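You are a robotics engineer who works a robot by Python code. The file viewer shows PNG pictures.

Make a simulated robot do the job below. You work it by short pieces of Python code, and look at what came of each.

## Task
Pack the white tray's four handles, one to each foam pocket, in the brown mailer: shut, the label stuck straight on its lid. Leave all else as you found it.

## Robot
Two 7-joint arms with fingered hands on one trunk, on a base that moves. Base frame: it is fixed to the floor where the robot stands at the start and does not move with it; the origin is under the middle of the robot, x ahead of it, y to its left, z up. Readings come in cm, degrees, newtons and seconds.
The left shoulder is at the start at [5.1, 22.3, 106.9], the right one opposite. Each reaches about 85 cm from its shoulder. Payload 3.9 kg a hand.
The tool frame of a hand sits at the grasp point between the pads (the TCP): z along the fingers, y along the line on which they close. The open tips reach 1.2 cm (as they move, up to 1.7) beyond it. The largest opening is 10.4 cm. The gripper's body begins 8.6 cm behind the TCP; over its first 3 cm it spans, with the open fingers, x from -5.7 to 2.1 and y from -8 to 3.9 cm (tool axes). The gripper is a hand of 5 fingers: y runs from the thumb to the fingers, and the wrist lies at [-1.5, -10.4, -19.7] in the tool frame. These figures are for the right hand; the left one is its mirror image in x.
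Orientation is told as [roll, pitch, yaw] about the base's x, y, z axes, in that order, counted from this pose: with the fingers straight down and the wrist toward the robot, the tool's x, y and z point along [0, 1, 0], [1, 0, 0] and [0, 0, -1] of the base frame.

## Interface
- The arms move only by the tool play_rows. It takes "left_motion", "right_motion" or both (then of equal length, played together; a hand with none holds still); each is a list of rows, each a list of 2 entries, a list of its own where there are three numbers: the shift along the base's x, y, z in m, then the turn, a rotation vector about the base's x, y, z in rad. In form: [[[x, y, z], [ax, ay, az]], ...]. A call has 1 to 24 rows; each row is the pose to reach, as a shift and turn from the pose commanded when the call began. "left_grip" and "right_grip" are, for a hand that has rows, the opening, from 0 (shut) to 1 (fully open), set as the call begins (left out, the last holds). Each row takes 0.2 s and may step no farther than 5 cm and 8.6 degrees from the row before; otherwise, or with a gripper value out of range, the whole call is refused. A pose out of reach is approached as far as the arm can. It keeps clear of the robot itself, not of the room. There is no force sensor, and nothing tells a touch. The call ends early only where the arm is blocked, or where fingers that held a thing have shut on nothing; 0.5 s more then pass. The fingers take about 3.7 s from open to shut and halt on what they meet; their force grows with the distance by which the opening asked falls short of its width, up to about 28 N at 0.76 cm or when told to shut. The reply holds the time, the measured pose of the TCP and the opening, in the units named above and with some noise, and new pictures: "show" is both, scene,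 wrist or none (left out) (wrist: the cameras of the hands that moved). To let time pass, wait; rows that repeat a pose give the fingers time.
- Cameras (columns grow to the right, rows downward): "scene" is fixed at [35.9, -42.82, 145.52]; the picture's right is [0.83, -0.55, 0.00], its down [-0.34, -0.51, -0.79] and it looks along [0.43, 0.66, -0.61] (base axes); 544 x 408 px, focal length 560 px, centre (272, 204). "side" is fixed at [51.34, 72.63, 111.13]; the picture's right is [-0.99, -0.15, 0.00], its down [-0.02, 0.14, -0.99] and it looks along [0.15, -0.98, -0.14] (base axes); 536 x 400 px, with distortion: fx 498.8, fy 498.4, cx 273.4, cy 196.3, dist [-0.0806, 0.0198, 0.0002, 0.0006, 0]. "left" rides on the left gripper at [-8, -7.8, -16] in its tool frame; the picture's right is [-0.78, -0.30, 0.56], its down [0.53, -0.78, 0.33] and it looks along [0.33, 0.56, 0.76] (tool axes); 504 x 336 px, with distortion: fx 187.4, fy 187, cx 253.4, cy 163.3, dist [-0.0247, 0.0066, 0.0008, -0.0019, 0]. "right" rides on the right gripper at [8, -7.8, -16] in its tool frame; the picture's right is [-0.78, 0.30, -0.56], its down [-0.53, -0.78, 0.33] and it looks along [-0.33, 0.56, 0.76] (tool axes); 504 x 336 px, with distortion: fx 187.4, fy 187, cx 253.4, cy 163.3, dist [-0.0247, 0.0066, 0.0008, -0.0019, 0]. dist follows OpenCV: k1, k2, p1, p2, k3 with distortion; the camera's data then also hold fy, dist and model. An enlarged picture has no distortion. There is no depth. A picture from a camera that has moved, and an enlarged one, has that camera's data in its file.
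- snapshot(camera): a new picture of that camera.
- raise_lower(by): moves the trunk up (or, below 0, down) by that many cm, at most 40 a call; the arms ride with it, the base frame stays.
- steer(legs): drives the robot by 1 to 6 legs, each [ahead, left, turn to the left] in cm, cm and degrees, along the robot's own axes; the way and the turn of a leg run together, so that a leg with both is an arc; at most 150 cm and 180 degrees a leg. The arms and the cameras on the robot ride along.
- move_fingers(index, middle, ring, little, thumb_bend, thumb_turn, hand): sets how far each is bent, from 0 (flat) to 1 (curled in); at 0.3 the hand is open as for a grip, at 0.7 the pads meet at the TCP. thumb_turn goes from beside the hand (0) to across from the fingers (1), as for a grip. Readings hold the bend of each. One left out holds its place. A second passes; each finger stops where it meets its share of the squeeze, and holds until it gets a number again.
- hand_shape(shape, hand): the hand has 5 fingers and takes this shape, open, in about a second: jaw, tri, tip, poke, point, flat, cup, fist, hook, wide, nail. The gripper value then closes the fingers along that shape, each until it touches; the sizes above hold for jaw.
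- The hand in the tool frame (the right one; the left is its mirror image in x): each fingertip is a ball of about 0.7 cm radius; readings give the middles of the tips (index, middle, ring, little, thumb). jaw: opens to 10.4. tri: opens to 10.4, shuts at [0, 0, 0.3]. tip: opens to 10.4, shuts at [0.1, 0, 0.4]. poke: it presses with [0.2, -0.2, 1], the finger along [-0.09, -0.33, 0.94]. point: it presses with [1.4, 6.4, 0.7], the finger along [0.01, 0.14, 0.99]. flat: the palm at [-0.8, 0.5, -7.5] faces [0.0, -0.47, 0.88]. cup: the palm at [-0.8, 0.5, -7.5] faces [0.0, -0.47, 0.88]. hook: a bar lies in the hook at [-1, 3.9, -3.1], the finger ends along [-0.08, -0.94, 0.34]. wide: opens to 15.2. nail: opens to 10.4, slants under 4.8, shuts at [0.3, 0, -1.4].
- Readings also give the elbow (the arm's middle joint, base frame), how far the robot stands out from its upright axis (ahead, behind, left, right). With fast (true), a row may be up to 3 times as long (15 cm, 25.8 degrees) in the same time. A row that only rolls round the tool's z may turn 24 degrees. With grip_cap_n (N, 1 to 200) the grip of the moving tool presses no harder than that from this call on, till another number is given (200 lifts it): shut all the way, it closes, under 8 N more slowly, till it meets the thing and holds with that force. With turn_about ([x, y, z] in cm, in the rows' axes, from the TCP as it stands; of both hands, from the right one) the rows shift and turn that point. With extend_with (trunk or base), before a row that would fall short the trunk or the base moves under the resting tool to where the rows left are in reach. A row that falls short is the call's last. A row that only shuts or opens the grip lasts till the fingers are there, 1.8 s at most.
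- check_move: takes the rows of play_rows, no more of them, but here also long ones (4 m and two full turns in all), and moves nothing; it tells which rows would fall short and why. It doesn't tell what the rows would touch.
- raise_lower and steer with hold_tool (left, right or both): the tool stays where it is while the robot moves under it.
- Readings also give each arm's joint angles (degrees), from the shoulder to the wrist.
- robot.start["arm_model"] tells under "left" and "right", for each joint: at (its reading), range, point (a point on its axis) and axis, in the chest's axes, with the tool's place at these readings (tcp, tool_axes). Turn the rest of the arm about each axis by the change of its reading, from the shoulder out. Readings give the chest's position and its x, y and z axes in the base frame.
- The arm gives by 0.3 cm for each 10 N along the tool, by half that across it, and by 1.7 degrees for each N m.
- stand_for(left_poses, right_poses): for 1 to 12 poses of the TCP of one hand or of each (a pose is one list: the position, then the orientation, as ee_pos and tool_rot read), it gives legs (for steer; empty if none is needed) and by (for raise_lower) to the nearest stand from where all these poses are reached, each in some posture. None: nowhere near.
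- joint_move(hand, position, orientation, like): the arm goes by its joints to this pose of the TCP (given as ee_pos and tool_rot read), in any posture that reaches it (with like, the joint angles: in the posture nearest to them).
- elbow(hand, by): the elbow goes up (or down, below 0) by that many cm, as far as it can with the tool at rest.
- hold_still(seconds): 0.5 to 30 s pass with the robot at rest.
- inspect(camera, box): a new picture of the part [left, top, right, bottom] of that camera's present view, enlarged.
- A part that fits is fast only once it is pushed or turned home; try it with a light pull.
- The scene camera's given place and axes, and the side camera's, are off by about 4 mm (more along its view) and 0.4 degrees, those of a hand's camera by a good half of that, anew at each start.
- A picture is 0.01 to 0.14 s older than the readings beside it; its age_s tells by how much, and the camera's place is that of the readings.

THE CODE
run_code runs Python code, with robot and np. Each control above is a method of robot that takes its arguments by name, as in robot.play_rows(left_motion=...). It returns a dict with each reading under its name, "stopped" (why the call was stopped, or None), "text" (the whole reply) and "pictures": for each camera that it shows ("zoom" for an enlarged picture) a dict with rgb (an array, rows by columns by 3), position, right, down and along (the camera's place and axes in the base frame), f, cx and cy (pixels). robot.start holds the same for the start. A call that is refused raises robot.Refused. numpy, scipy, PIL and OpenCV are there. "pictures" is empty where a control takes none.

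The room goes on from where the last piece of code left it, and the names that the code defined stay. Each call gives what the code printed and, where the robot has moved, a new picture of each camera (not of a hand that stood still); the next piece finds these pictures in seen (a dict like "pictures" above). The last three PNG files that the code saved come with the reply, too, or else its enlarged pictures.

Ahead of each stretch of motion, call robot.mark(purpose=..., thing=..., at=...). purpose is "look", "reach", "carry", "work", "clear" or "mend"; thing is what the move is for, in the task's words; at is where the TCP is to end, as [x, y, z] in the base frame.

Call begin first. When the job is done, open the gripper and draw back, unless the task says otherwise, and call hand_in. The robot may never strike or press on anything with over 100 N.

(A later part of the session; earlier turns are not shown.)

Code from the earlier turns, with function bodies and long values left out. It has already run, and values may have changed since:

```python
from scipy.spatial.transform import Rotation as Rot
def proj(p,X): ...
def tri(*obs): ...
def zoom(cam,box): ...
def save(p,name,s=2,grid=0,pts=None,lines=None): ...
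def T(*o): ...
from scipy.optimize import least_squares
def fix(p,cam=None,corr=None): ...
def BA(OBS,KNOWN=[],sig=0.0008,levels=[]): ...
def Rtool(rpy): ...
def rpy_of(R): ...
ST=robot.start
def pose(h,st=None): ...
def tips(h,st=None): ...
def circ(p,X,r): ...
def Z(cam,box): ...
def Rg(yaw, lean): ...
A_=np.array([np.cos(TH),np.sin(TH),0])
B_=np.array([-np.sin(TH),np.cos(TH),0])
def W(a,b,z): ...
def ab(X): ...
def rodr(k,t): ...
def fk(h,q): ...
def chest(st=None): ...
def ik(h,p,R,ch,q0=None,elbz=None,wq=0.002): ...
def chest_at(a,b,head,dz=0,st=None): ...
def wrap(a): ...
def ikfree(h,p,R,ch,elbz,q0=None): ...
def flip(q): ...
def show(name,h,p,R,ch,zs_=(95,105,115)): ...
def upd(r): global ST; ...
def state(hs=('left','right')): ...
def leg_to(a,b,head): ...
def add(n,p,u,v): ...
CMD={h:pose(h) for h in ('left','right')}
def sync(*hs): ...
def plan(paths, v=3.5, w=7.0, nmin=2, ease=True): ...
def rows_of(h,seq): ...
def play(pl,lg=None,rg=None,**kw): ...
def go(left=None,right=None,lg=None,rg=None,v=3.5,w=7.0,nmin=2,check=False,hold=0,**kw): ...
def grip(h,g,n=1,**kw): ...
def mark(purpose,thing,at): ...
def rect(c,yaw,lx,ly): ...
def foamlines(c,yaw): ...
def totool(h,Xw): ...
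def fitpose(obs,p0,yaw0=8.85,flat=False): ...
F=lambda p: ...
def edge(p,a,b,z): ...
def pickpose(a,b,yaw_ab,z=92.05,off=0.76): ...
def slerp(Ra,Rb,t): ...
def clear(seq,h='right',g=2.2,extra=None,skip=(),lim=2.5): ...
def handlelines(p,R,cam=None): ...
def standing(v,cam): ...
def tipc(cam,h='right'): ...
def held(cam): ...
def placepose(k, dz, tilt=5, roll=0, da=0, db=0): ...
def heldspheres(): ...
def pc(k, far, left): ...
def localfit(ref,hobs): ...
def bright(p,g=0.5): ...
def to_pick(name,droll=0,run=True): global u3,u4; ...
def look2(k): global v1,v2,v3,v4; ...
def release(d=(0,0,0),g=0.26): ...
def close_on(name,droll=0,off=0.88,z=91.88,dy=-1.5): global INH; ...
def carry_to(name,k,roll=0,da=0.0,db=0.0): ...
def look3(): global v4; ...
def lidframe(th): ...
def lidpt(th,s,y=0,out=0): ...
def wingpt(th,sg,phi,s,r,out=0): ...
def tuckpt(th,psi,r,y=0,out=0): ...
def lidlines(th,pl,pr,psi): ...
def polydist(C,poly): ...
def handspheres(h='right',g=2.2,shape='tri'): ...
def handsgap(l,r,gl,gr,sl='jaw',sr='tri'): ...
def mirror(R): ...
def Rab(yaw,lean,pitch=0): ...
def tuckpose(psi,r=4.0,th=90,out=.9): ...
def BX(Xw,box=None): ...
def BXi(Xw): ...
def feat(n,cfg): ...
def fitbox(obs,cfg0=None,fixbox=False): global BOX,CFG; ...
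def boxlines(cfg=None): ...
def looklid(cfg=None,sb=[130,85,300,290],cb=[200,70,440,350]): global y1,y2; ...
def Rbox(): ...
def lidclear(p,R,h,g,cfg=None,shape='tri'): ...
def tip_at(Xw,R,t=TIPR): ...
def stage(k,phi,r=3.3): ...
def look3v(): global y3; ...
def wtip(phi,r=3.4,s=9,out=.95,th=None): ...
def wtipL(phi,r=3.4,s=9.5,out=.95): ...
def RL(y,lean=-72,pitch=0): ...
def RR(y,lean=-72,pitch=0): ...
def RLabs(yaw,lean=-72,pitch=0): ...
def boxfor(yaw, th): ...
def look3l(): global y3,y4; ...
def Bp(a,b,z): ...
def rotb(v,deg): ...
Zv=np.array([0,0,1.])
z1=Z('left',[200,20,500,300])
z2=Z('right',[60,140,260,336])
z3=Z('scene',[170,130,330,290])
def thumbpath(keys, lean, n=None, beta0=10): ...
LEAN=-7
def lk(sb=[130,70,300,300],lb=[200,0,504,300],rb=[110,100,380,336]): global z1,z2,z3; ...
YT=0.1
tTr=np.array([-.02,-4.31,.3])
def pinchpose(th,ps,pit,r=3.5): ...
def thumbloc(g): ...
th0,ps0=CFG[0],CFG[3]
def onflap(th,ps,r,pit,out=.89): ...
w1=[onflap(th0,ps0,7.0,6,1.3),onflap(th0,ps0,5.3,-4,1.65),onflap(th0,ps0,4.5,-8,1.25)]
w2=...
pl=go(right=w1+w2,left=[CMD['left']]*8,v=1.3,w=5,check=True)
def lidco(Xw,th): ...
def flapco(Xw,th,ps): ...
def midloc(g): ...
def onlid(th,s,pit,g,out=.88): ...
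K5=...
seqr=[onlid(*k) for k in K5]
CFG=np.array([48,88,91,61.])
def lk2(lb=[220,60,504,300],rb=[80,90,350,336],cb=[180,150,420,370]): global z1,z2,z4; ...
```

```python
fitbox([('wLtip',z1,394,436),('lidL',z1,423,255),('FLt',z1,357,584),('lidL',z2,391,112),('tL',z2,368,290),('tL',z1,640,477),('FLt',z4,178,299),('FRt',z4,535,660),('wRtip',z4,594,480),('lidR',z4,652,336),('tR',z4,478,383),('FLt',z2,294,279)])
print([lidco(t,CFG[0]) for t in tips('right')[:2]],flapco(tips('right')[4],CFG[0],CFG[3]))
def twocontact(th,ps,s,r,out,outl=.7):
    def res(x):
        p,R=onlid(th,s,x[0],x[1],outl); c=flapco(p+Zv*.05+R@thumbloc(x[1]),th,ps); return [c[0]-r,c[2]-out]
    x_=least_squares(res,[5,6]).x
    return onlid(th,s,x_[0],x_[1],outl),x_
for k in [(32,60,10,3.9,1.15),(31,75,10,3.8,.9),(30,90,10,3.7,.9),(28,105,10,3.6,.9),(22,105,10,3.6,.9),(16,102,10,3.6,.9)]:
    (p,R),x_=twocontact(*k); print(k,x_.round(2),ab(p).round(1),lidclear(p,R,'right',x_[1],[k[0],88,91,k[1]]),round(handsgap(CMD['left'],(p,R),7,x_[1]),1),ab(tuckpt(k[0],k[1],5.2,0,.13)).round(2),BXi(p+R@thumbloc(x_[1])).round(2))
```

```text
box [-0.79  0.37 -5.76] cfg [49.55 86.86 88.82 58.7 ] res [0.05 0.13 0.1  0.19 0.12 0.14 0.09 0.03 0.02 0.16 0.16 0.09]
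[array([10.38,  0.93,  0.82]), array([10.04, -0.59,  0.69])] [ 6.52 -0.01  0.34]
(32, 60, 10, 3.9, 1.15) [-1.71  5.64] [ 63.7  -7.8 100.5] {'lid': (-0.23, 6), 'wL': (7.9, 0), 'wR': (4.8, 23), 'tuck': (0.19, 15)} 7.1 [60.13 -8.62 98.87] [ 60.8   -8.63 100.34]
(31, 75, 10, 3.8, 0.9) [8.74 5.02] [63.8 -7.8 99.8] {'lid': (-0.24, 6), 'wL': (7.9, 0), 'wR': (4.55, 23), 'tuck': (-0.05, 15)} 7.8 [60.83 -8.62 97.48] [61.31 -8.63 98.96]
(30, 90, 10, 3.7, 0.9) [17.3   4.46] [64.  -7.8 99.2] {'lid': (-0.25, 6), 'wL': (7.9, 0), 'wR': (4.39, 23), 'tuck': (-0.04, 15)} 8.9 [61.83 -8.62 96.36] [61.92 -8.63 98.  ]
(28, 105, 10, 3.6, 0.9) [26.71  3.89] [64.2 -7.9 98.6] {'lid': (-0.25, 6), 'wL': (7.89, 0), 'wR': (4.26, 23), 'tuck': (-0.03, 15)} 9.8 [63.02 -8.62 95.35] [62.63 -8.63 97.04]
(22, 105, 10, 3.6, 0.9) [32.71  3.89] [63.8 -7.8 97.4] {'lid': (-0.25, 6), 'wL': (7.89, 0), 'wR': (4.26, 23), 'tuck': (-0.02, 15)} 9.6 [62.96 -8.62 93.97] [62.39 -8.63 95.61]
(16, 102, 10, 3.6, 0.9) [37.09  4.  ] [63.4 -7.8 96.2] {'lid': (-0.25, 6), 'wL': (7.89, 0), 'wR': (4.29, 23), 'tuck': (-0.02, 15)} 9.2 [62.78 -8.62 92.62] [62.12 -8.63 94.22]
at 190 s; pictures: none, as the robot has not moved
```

```python
BOX=np.array([-.72,.36,-5.4])
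K6a=[(45.5,10.15,-8,7.8,.7),(42,10.1,-8,7.8,.7),(40,10.1,-8,7.8,.7)]
K6b=[(38,10.05,-8,7.24,.7),(35.5,10.05,-7,6.68,.7),(33.5,10,-5.5,6.12,.7),(32.4,10,-3.8,5.62,.7),(32,10,-2.3,5.62,.7)]
sa=[onlid(*k) for k in K6a]; sb_=[onlid(*k) for k in K6b]
for k,(p,R) in zip(K6a+K6b,sa+sb_): print(k,flapco(p+R@thumbloc(k[3]),k[0],59).round(2))
mark('work','lid of the brown mailer',sb_[-1][0])
play({'right':sa,'left':[CMD['left']]*len(sa)})
play({'right':sb_,'left':[CMD['left']]*len(sb_)},rg=5.62/10.4)
state(); print(ST['right_fingertips'],[BXi(t) for t in tips('left')[[0,4]]])
CFG=np.array([32.5,88,90,59.])
print([lidco(t,CFG[0]) for t in tips('right')[:2]],flapco(tips('right')[4],CFG[0],CFG[3]))
lk2()
```

```text
(45.5, 10.15, -8, 7.8, 0.7) [ 6.31 -0.01  1.09]
(42, 10.1, -8, 7.8, 0.7) [ 6.06 -0.01  1.57]
(40, 10.1, -8, 7.8, 0.7) [ 5.91 -0.01  1.86]
(38, 10.05, -8, 7.24, 0.7) [ 5.23 -0.01  1.83]
(35.5, 10.05, -7, 6.68, 0.7) [ 4.66 -0.01  1.75]
(33.5, 10, -5.5, 6.12, 0.7) [ 4.16 -0.01  1.51]
(32.4, 10, -3.8, 5.62, 0.7) [ 3.82 -0.01  1.21]
(32, 10, -2.3, 5.62, 0.7) [ 3.89 -0.01  1.09]
right rows 3 err ab [0.11 0.27 0.06] deg [ 0.14 -0.62  0.02] open 7.83
left rows 3 err ab [ 0.12 -0.02  0.53] deg [-0.38 -0.98  0.31] open 6.83
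right rows 5 err ab [ 0.01  0.05 -0.12] deg [-0.14 -0.39  0.05] open 7.51
left rows 5 err ab [ 0.12 -0.08  0.6 ] deg [-0.49 -1.07  0.22] open 6.75
left tcp [68.28, 13.59, 95.04] ab [69.56  2.92 95.04] rot [-40.3, 2.3, 5.5] open 6.75 q [53.8, 58.5, -57.4, 112.3, 68.9, -45.3, 60.4] elbow ab [ 38.81  38.37 106.94]
right tcp [64.24, 2.11, 100.44] ab [ 63.8   -7.8  100.44] rot [6.9, 1.9, 3.5] open 7.51 q [85.8, 15.7, -78.9, 112.8, 51.7, -99.8, 96.7] elbow ab [ 54.96 -40.15 114.73]
t 192.3 base [22.32, -7.48, 8.3] chest [20.58, -7.6, 117.87] [0.989, 0.1437, -0.0361]
[[0.94, 4.15, 0.45], [-0.97, 4.2, 0.41], [-2.51, -0.53, -5.78], [-3.61, -0.7, -6.37], [0.01, -3.96, 0.41]] [array([73.42,  1.98, 95.01]), array([64.93,  2.2 , 94.97])]
[array([9.49, 1.  , 0.91]), array([ 9.35, -0.9 ,  0.78])] [4.37 0.07 0.91]
at 192 s; pictures: scene, right, side, a.png, b.png, c.png
```

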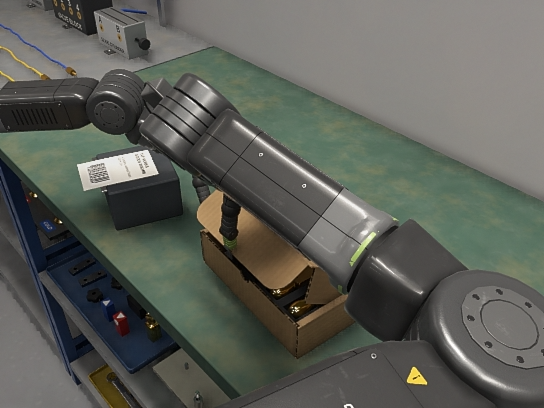

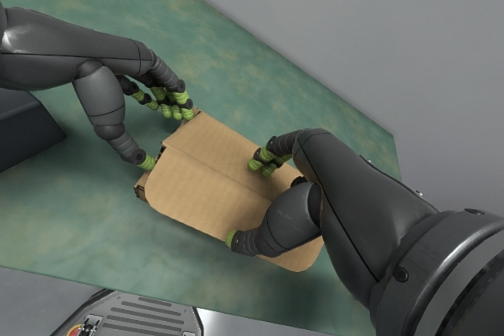

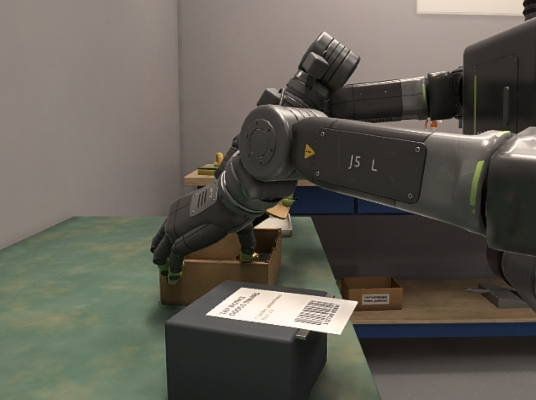

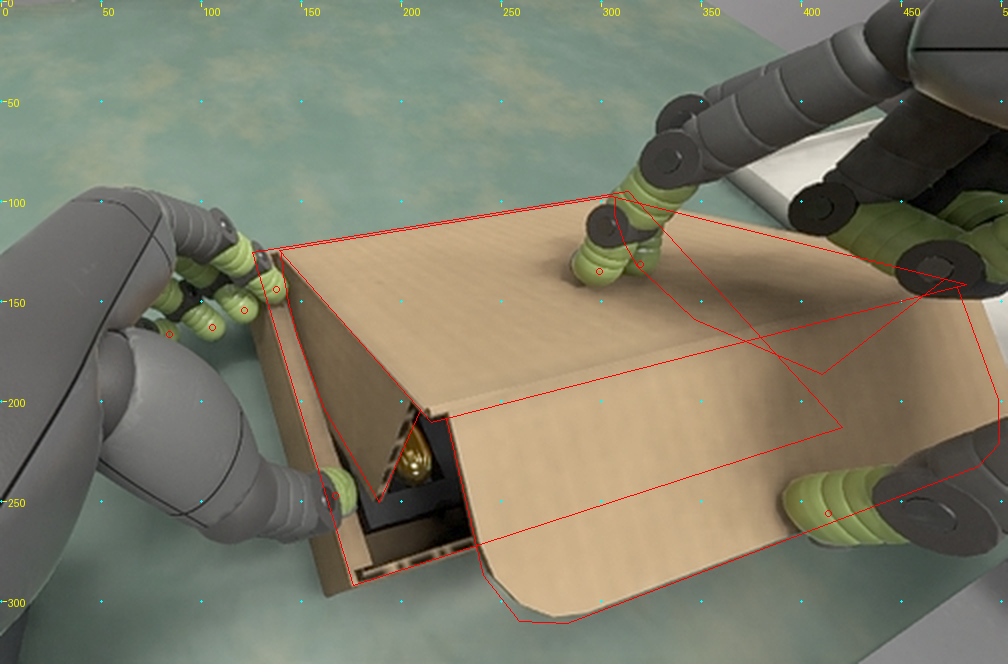

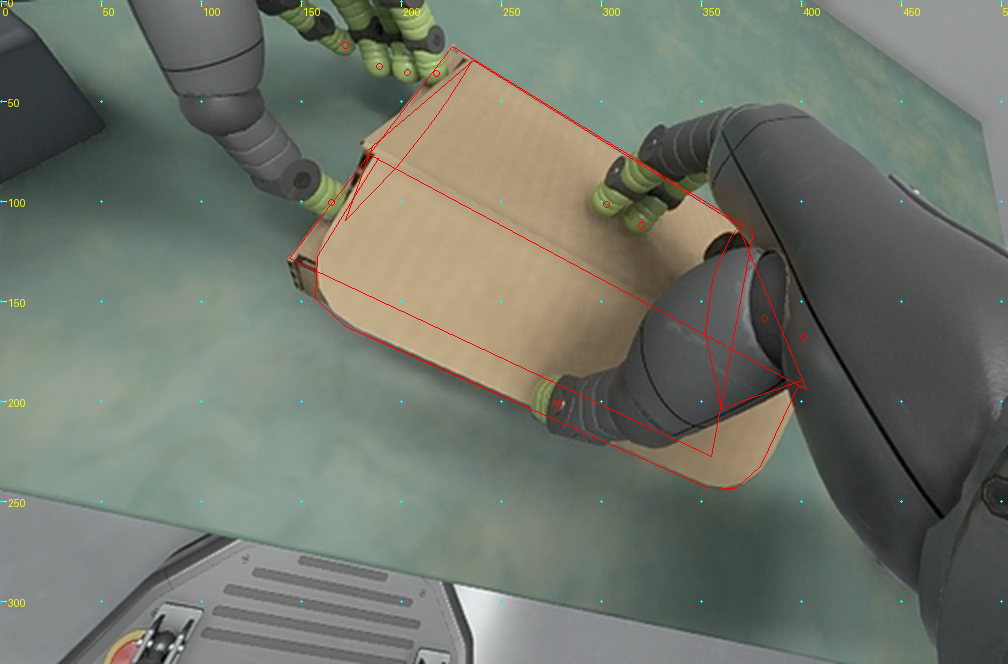

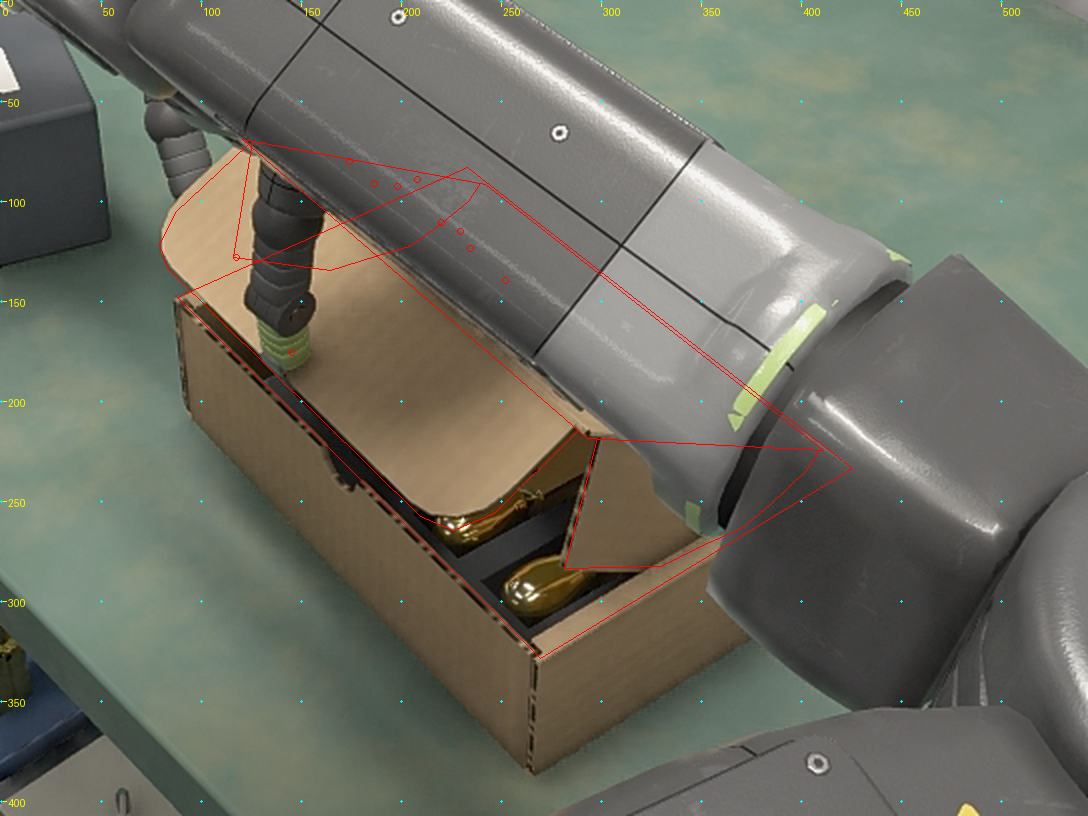

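```python
r=robot.snapshot(camera='side'); print(r['text'][:1500])
fitbox([('wLtip',z1,379,499),('lidL',z1,430,414),('FLt',z1,356,584),('lidL',z2,365,146),('tL',z2,358,331),('tL',z1,577,616),('FLt',z4,178,299),('FRt',z4,535,660),('wRtip',z4,567,568),('lidR',z4,588,433),('tR',z4,425,512),('FLt',z2,290,261)])
print([lidco(t,CFG[0]) for t in tips('right')[:2]],flapco(tips('right')[4],CFG[0],CFG[3]))
z5=Z('scene',[205,215,275,285]); save(bright(z5,.8),'a.png',2,50,lines=boxlines(),pts=tips('right'))
z6=Z('side',[240,175,330,265]); save(bright(z6,.8),'b.png',2,50,lines=boxlines(),pts=tips('right'))
```

```text
taken
box [-0.82  0.27 -5.65] cfg [33.76 86.39 88.3  59.78] res [0.04 0.1  0.06 0.09 0.38 0.08 0.02 0.11 0.   0.09 0.09 0.03]
[array([9.44, 1.1 , 0.75]), array([ 9.29, -0.8 ,  0.62])] [4.55 0.13 0.69]
at 192 s; pictures: a.png, b.png
```

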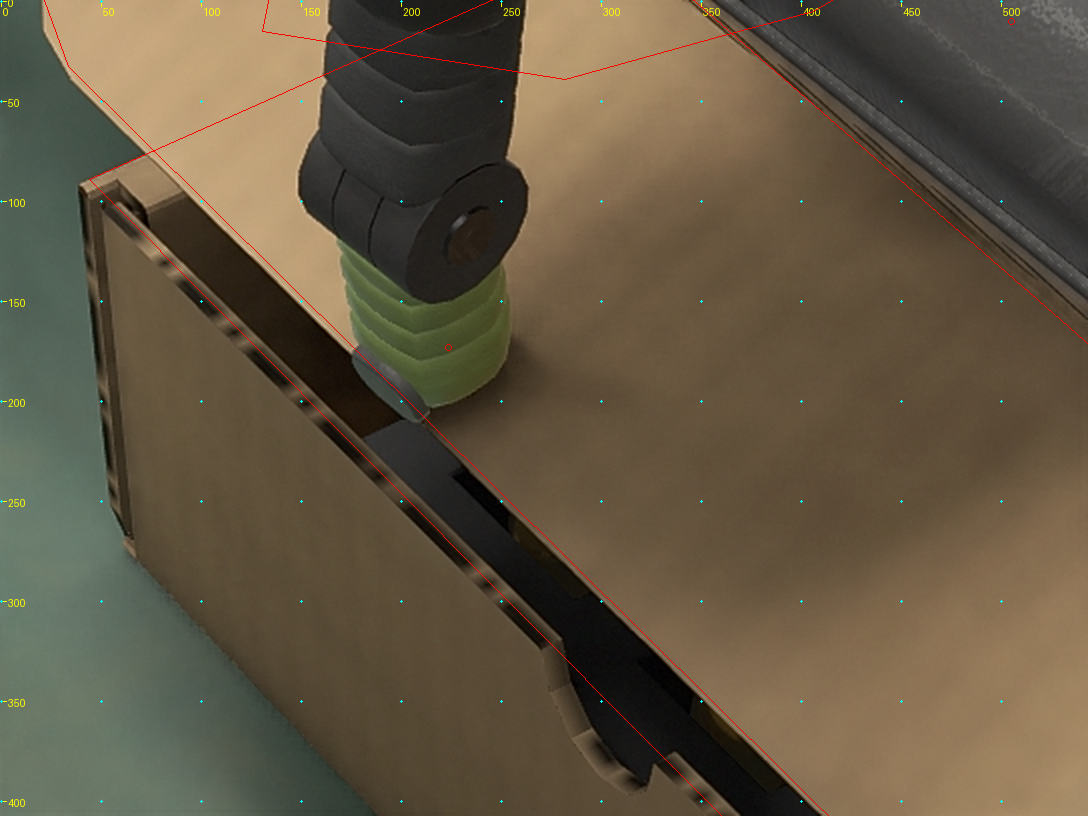

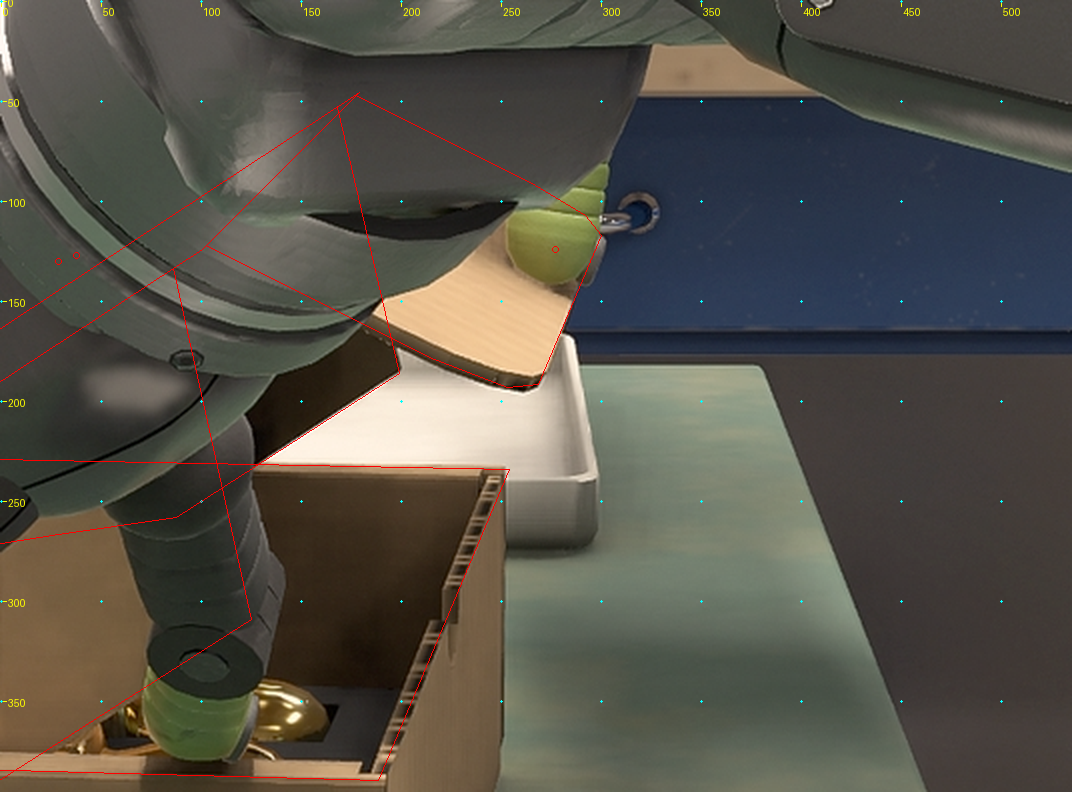

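```python
BOX=np.array([-.74,.33,-5.45])
def two(th,ps,r,out=.8,outl=.68):
    F=np.array(ST['right_fingertips'])
    def mk(pit):
        R=RR(0,LEAN,pit); return BX(tuckpt(th,ps,r,0.05,out))-R@F[4],R
    def res(x):
        p,R=mk(x[0]); return [lidco(p+R@F[1],th)[2]-outl]
    pit=least_squares(res,[5.]).x[0]; p,R=mk(pit)
    return (p,R),pit,lidco(p+R@F[1],th)[0]
K7=[(33.2,59.5,4.45),(33,65,4.37),(32.6,73,4.25),(32.2,81,4.13),(31.6,89,4.02),(31,96,3.92),(30.5,100,3.87),(30.3,101,3.85)]
o_=[two(*k) for k in K7]
for k,((p,R),pit,s) in zip(K7,o_): print(k,ab(p).round(2),round(pit,1),round(s,1),lidclear(p,R,'right',6.7,[k[0],88,90,k[1]])['lid'],round(handsgap(CMD['left'],(p,R),7,7),1))
print(ab(CMD['right'][0]),ab(pose('right')[0]))
seqr=[x_[0] for x_ in o_[1:]]
mark('work','front flap of the brown mailer',seqr[-1][0])
play({'right':seqr,'left':[CMD['left']]*len(seqr)})
state(); print(ST['right_fingertips'],[BXi(t) for t in tips('left')[[0,4]]])
CFG=np.array([30.3,88,89,101.])
print([lidco(t,CFG[0]) for t in tips('right')[:2]],flapco(tips('right')[4],CFG[0],CFG[3]))
def lk3(lb=[230,120,480,320],sb=[215,185,315,285],cb=[180,180,370,370]):
    global z1,z3,z4
    P=np.r_[tips('left'),tips('right')]
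    z1=Z('left',lb); save(bright(z1,.8),'a.png',2,50,lines=boxlines(),pts=P)
    z3=Z('side',sb); save(bright(z3,.8),'b.png',2,50,lines=boxlines(),pts=P)
    z4=Z('scene',cb); save(bright(z4,.7),'c.png',2,50,lines=boxlines(),pts=P)
lk3()
```

```text
(33.2, 59.5, 4.45) [ 63.84  -7.85 100.44] -2.1 9.3 (-0.22, 6) 7.0
(33, 65, 4.37) [ 64.02  -7.87 100.14] -0.3 9.0 (-0.22, 6) 7.0
(32.6, 73, 4.25) [64.33 -7.9  99.7 ] 1.8 8.6 (-0.22, 6) 6.8
(32.2, 81, 4.13) [64.69 -7.93 99.29] 3.2 8.1 (-0.22, 6) 6.7
(31.6, 89, 4.02) [65.09 -7.97 98.87] 4.3 7.6 (-0.22, 6) 6.5
(31, 96, 3.92) [65.47 -8.01 98.51] 4.7 7.1 (-0.22, 6) 6.2
(30.5, 100, 3.87) [65.68 -8.03 98.3 ] 4.9 6.8 (-0.22, 6) 6.1
(30.3, 101, 3.85) [65.73 -8.03 98.24] 4.9 6.7 (-0.22, 6) 6.1
[ 63.78  -7.85 100.56] [ 63.8   -7.8  100.44]
right rows 7 err ab [-0.03  0.23  0.49] deg [ 0.03 -0.76  0.11] open 6.26
left rows 7 err ab [-0.02 -0.06  0.56] deg [-0.39 -1.08  0.31] open 6.96
left tcp [68.14, 13.58, 95.0] ab [69.42  2.94 95.  ] rot [-40.2, 2.3, 5.6] open 6.96 q [53.8, 58.4, -57.4, 112.2, 68.7, -45.4, 60.5] elbow ab [ 38.81  38.37 106.94]
right tcp [66.12, 2.4, 98.73] ab [65.7  -7.8  98.73] rot [7.1, -5.7, 3.5] open 6.26 q [84.2, 16.3, -84.0, 113.8, 41.1, -97.0, 98.2] elbow ab [ 54.55 -40.88 113.51]
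t 193.9 base [22.32, -7.48, 8.3] chest [20.42, -7.64, 117.9] [0.989, 0.1439, -0.0353]
[[0.91, 3.6, 0.38], [-0.83, 3.76, 0.36], [-2.51, -0.53, -5.78], [-3.61, -0.7, -6.37], [-0.01, -4.01, 0.35]] [array([73.38,  2.14, 94.91]), array([64.73,  2.26, 94.95])]
[array([7.68, 1.17, 0.99]), array([ 7.43, -0.56,  0.92])] [3.42 0.24 1.05]
at 194 s; pictures: scene, right, side, a.png, b.png, c.png
```

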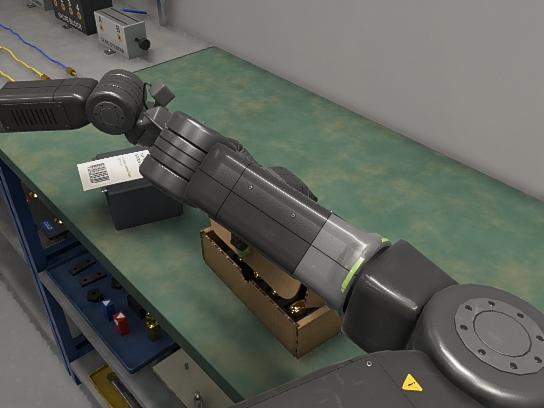

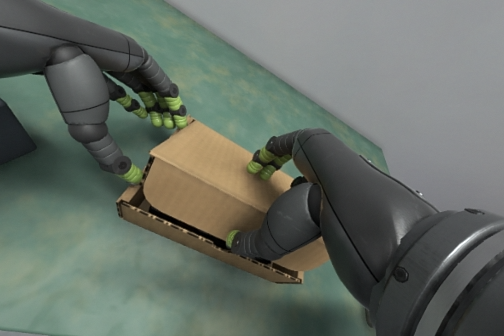

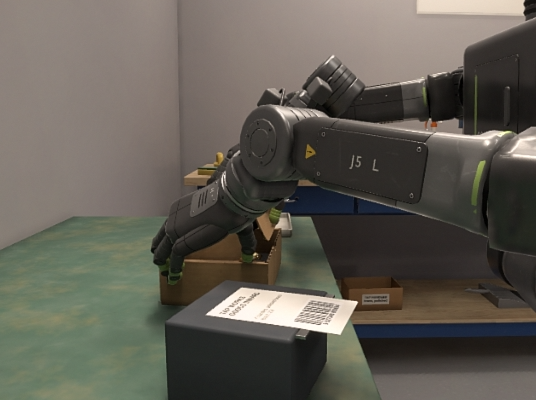

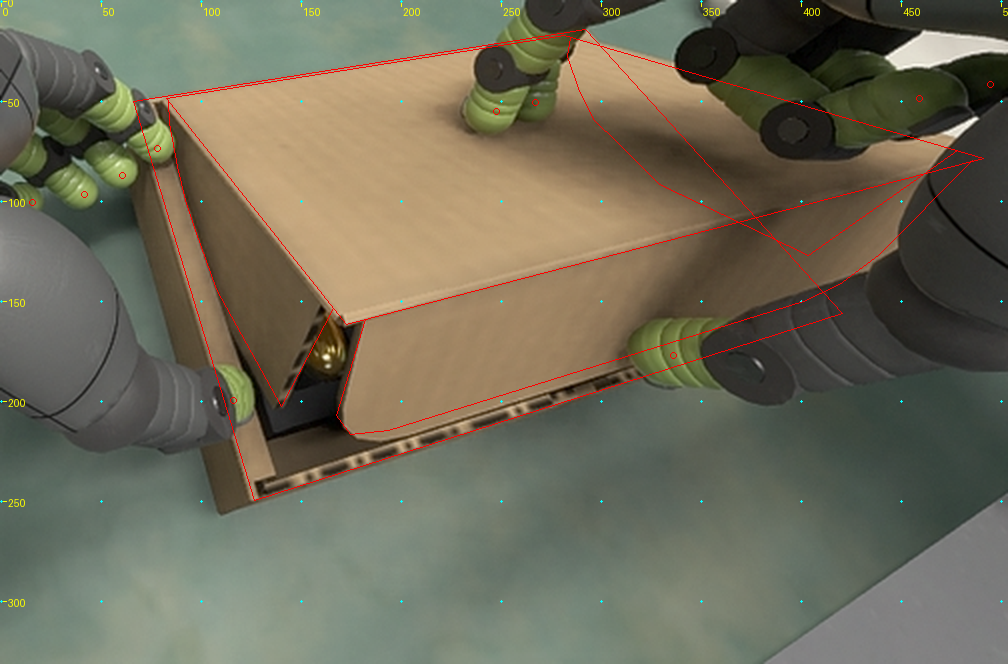

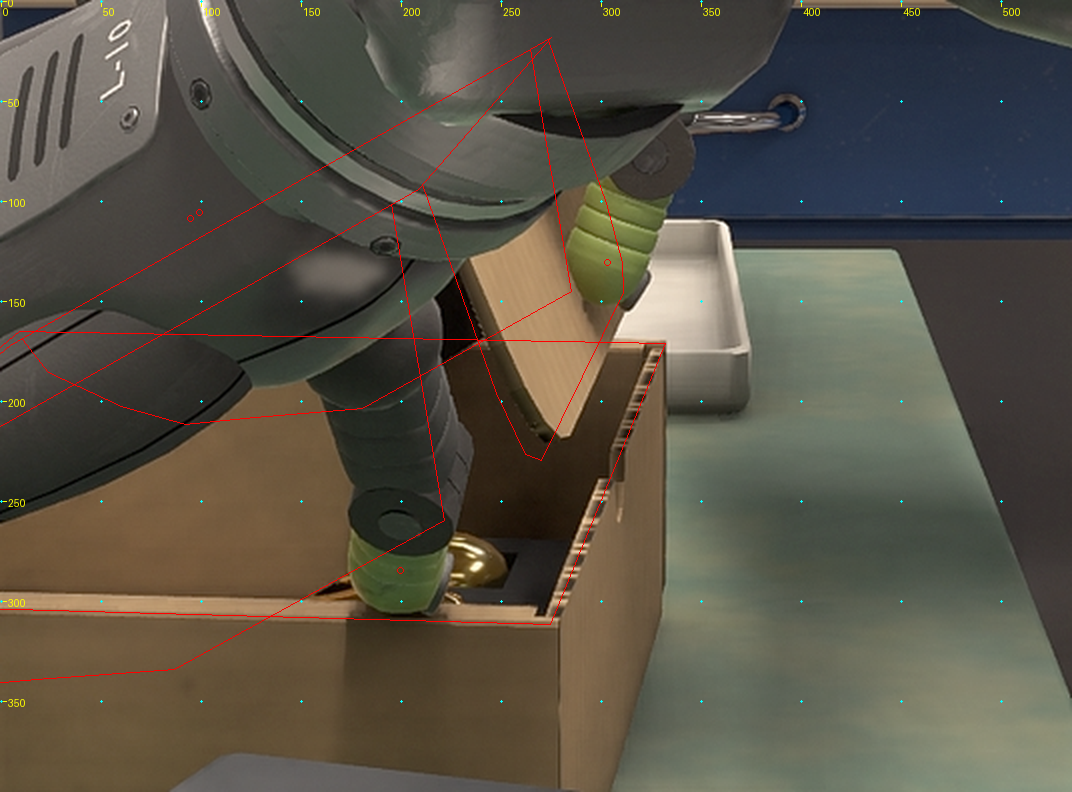

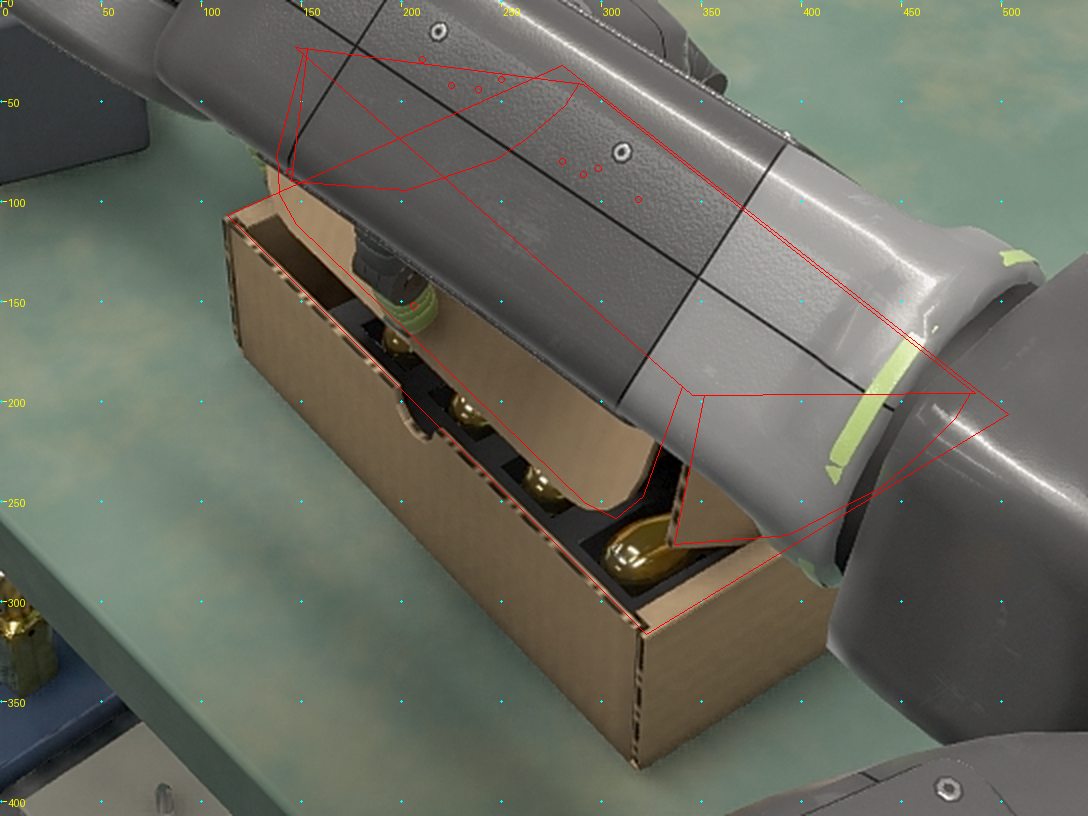

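```python
K8=[(30.3,101,3.85),(29.8,104,3.82),(28.6,106.5,3.8),(27,107.5,3.8),(25.7,107.8,3.8),(25.2,107.8,3.8)]
o_=[two(*k) for k in K8]
for k,((p,R),pit,s) in zip(K8,o_): print(k,ab(p).round(2),round(pit,1),round(s,1),lidclear(p,R,'right',6.3,[k[0],88,90,k[1]])['lid'])
seqr=[x_[0] for x_ in o_[1:]]
mark('work','front flap of the brown mailer',seqr[-1][0])
play({'right':seqr,'left':[CMD['left']]*len(seqr)})
state(); print(ST['right_fingertips'],[BXi(t) for t in tips('left')[[0,4]]])
CFG=np.array([26,88,89,105.])
print([lidco(t,CFG[0]) for t in tips('right')[:2]],flapco(tips('right')[4],CFG[0],CFG[3]))
lk3()
```

```text
(30.3, 101, 3.85) [65.76 -8.01 98.32] 6.9 7.2 (-0.13, 6)
(29.8, 104, 3.82) [65.92 -8.02 98.14] 7.1 7.0 (-0.13, 6)
(28.6, 106.5, 3.8) [66.   -8.03 97.87] 8.1 6.8 (-0.13, 6)
(27, 107.5, 3.8) [65.96 -8.03 97.58] 9.6 6.7 (-0.13, 6)
(25.7, 107.8, 3.8) [65.9  -8.02 97.36] 10.9 6.7 (-0.13, 6)
(25.2, 107.8, 3.8) [65.87 -8.02 97.27] 11.4 6.7 (-0.13, 6)
right rows 5 err ab [-0.    0.28  0.27] deg [ 0.21 -0.84  0.06] open 5.9
left rows 5 err ab [-0.   -0.08  0.59] deg [-0.39 -1.08  0.41] open 7.31
left tcp [68.16, 13.57, 95.03] ab [69.44  2.92 95.03] rot [-40.2, 2.3, 5.7] open 7.31 q [53.9, 58.4, -57.4, 112.1, 69.0, -45.4, 60.4] elbow ab [ 38.81  38.37 106.94]
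right tcp [66.28, 2.49, 97.54] ab [65.87 -7.74 97.54] rot [7.3, -12.2, 3.4] open 5.9 q [83.0, 16.0, -88.0, 116.6, 32.3, -97.9, 101.6] elbow ab [ 54.48 -40.41 112.7 ]
t 195.3 base [22.32, -7.48, 8.3] chest [20.43, -7.63, 117.91] [0.989, 0.1439, -0.0353]
[[0.9, 3.39, 0.38], [-0.88, 3.58, 0.32], [-2.51, -0.61, -5.96], [-3.7, -0.71, -6.54], [-0.04, -3.78, 0.31]] [array([73.26,  2.1 , 94.96]), array([64.8 ,  2.3 , 94.96])]
[array([7.29, 1.24, 0.79]), array([ 7.03, -0.53,  0.77])] [3.69 0.3  0.46]
at 195 s; pictures: scene, right, left, side, a.png, b.png, c.png
```

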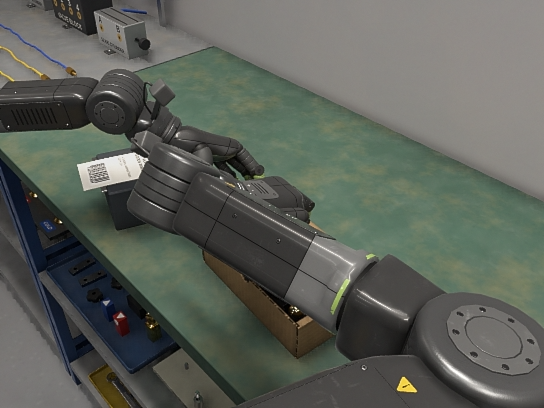

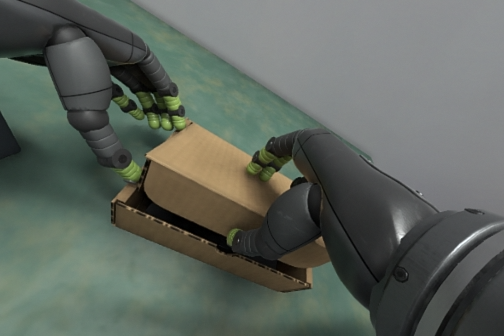

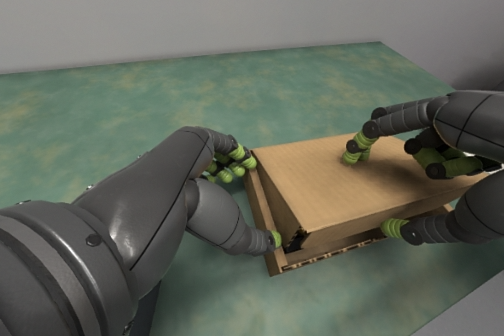

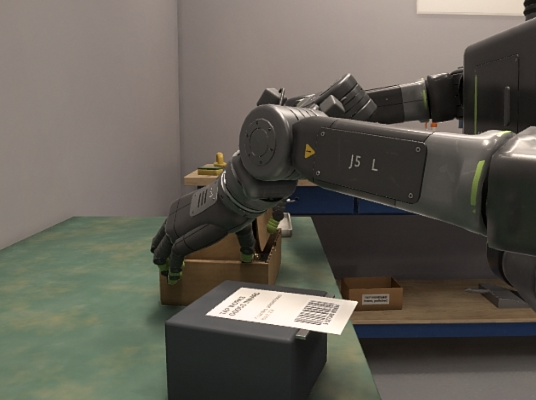

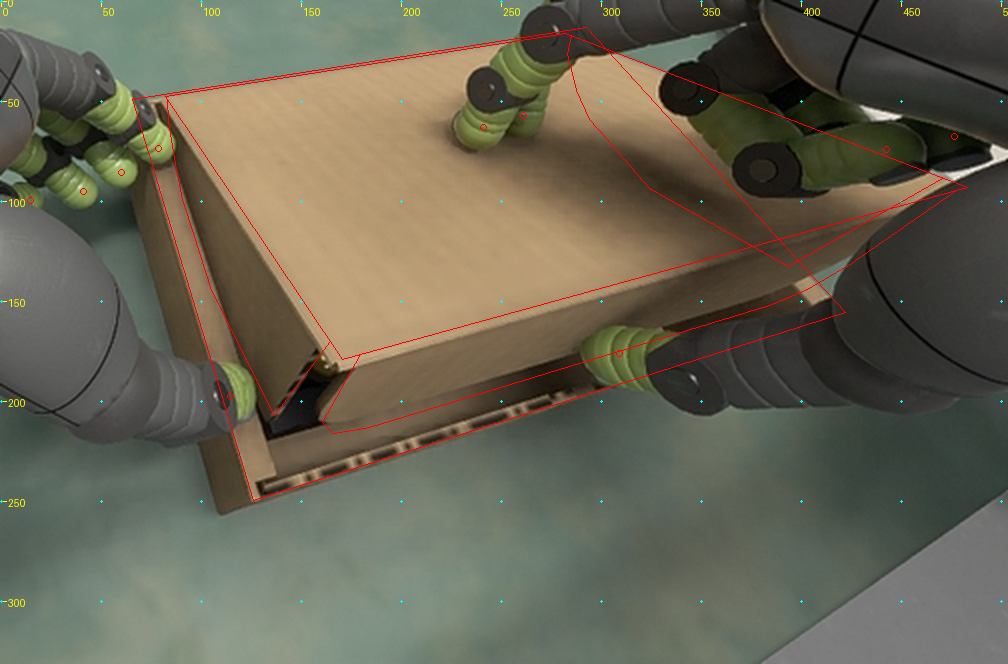

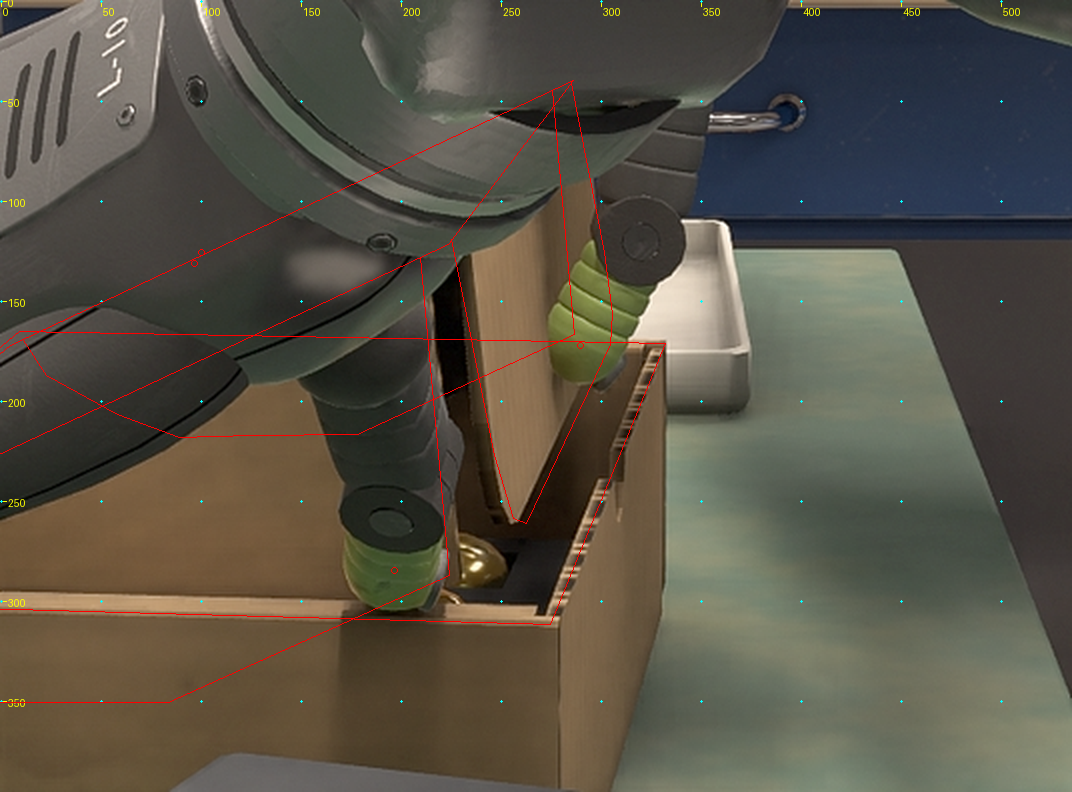

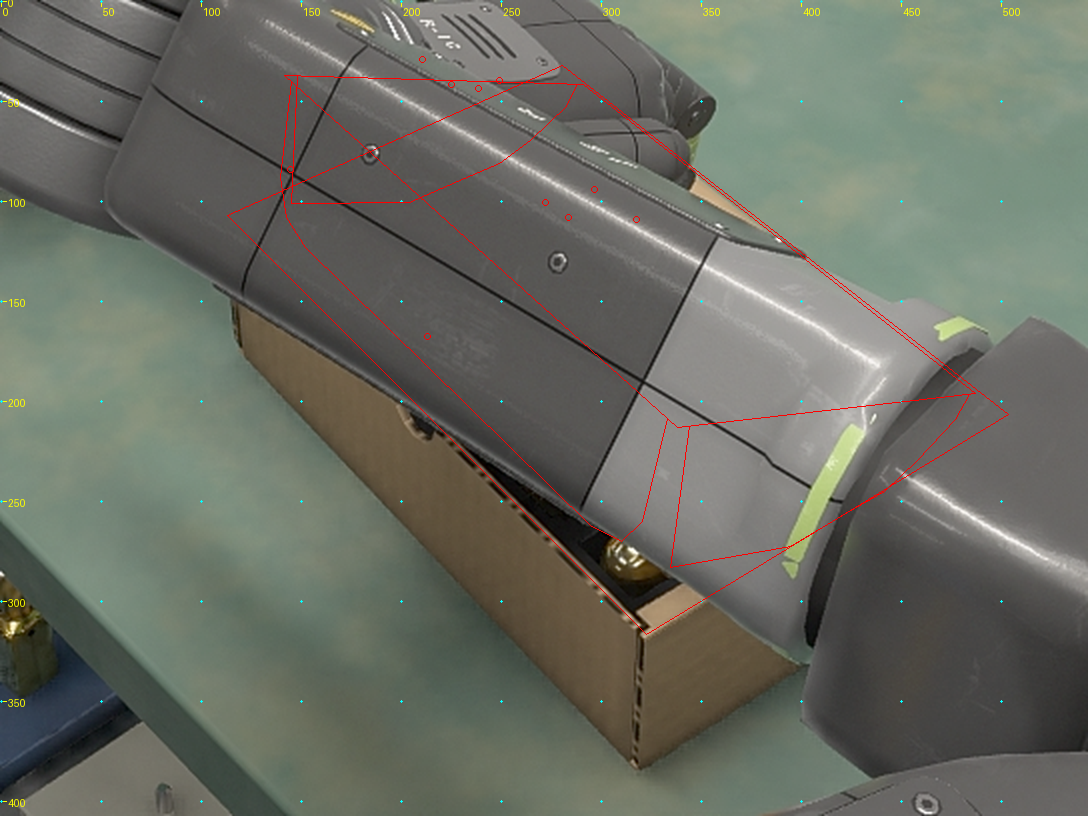

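```python
Hh=BX(lidpt(0,0,0)); pr,Rr=CMD['right']; byv=Rbox()@B_; bx=Rbox()@A_
seqr=[]
for dth,da in [(1.4,0),(3.2,-.03),(4.9,-.1),(5.8,-.2),(6.1,-.25)]:
    Q=Rot.from_rotvec(-np.radians(dth)*byv).as_matrix(); seqr.append((Hh+Q@(pr-Hh)+bx*da,Q@Rr))
print([BXi(p+R@np.array(ST['right_fingertips'][4])).round(2) for p,R in [CMD['right']]+seqr])
mark('work','front flap of the brown mailer',seqr[-1][0])
play({'right':seqr,'left':[CMD['left']]*len(seqr)})
state(); print(ST['right_fingertips'],[BXi(t) for t in tips('left')[[0,4]]],BXi(tips('right')[4]))
CFG=np.array([19,88,89,105.])
print([lidco(t,CFG[0]) for t in tips('right')[:2]],flapco(tips('right')[4],CFG[0],CFG[3]))
lk3()
```

```text
[array([62.96, -8.6 , 96.22]), array([62.91, -8.6 , 95.9 ]), array([62.83, -8.6 , 95.48]), array([62.73, -8.6 , 95.09]), array([62.61, -8.6 , 94.88]), array([62.56, -8.6 , 94.81])]
right rows 5 err ab [0.01 0.19 0.2 ] deg [ 0.13 -0.63  0.26] open 5.91
left rows 5 err ab [ 0.19 -0.17  0.48] deg [-0.49 -1.07  0.42] open 6.87
left tcp [68.36, 13.51, 94.92] ab [69.62  2.83 94.92] rot [-40.3, 2.3, 5.7] open 6.87 q [53.8, 58.3, -57.4, 112.0, 69.0, -45.3, 60.3] elbow ab [ 38.81  38.37 106.94]
right tcp [65.77, 2.37, 96.44] ab [65.35 -7.78 96.44] rot [7.2, -18.1, 3.6] open 5.91 q [82.2, 15.3, -93.3, 119.2, 23.9, -99.6, 105.5] elbow ab [ 54.37 -40.35 112.14]
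t 196.8 base [22.32, -7.48, 8.3] chest [20.48, -7.74, 117.8] [0.989, 0.1438, -0.0353]
[[0.9, 3.39, 0.38], [-0.85, 3.71, 0.34], [-2.38, -0.69, -5.96], [-3.55, -0.71, -6.54], [0.02, -3.67, 0.31]] [array([73.45,  2.03, 94.85]), array([64.97,  2.04, 94.97])] [62.67 -8.36 95.01]
[array([7.44, 1.16, 0.76]), array([ 7.07, -0.58,  0.81])] [3.5  0.26 0.57]
at 197 s; pictures: scene, right, left, side, a.png, b.png, c.png
```

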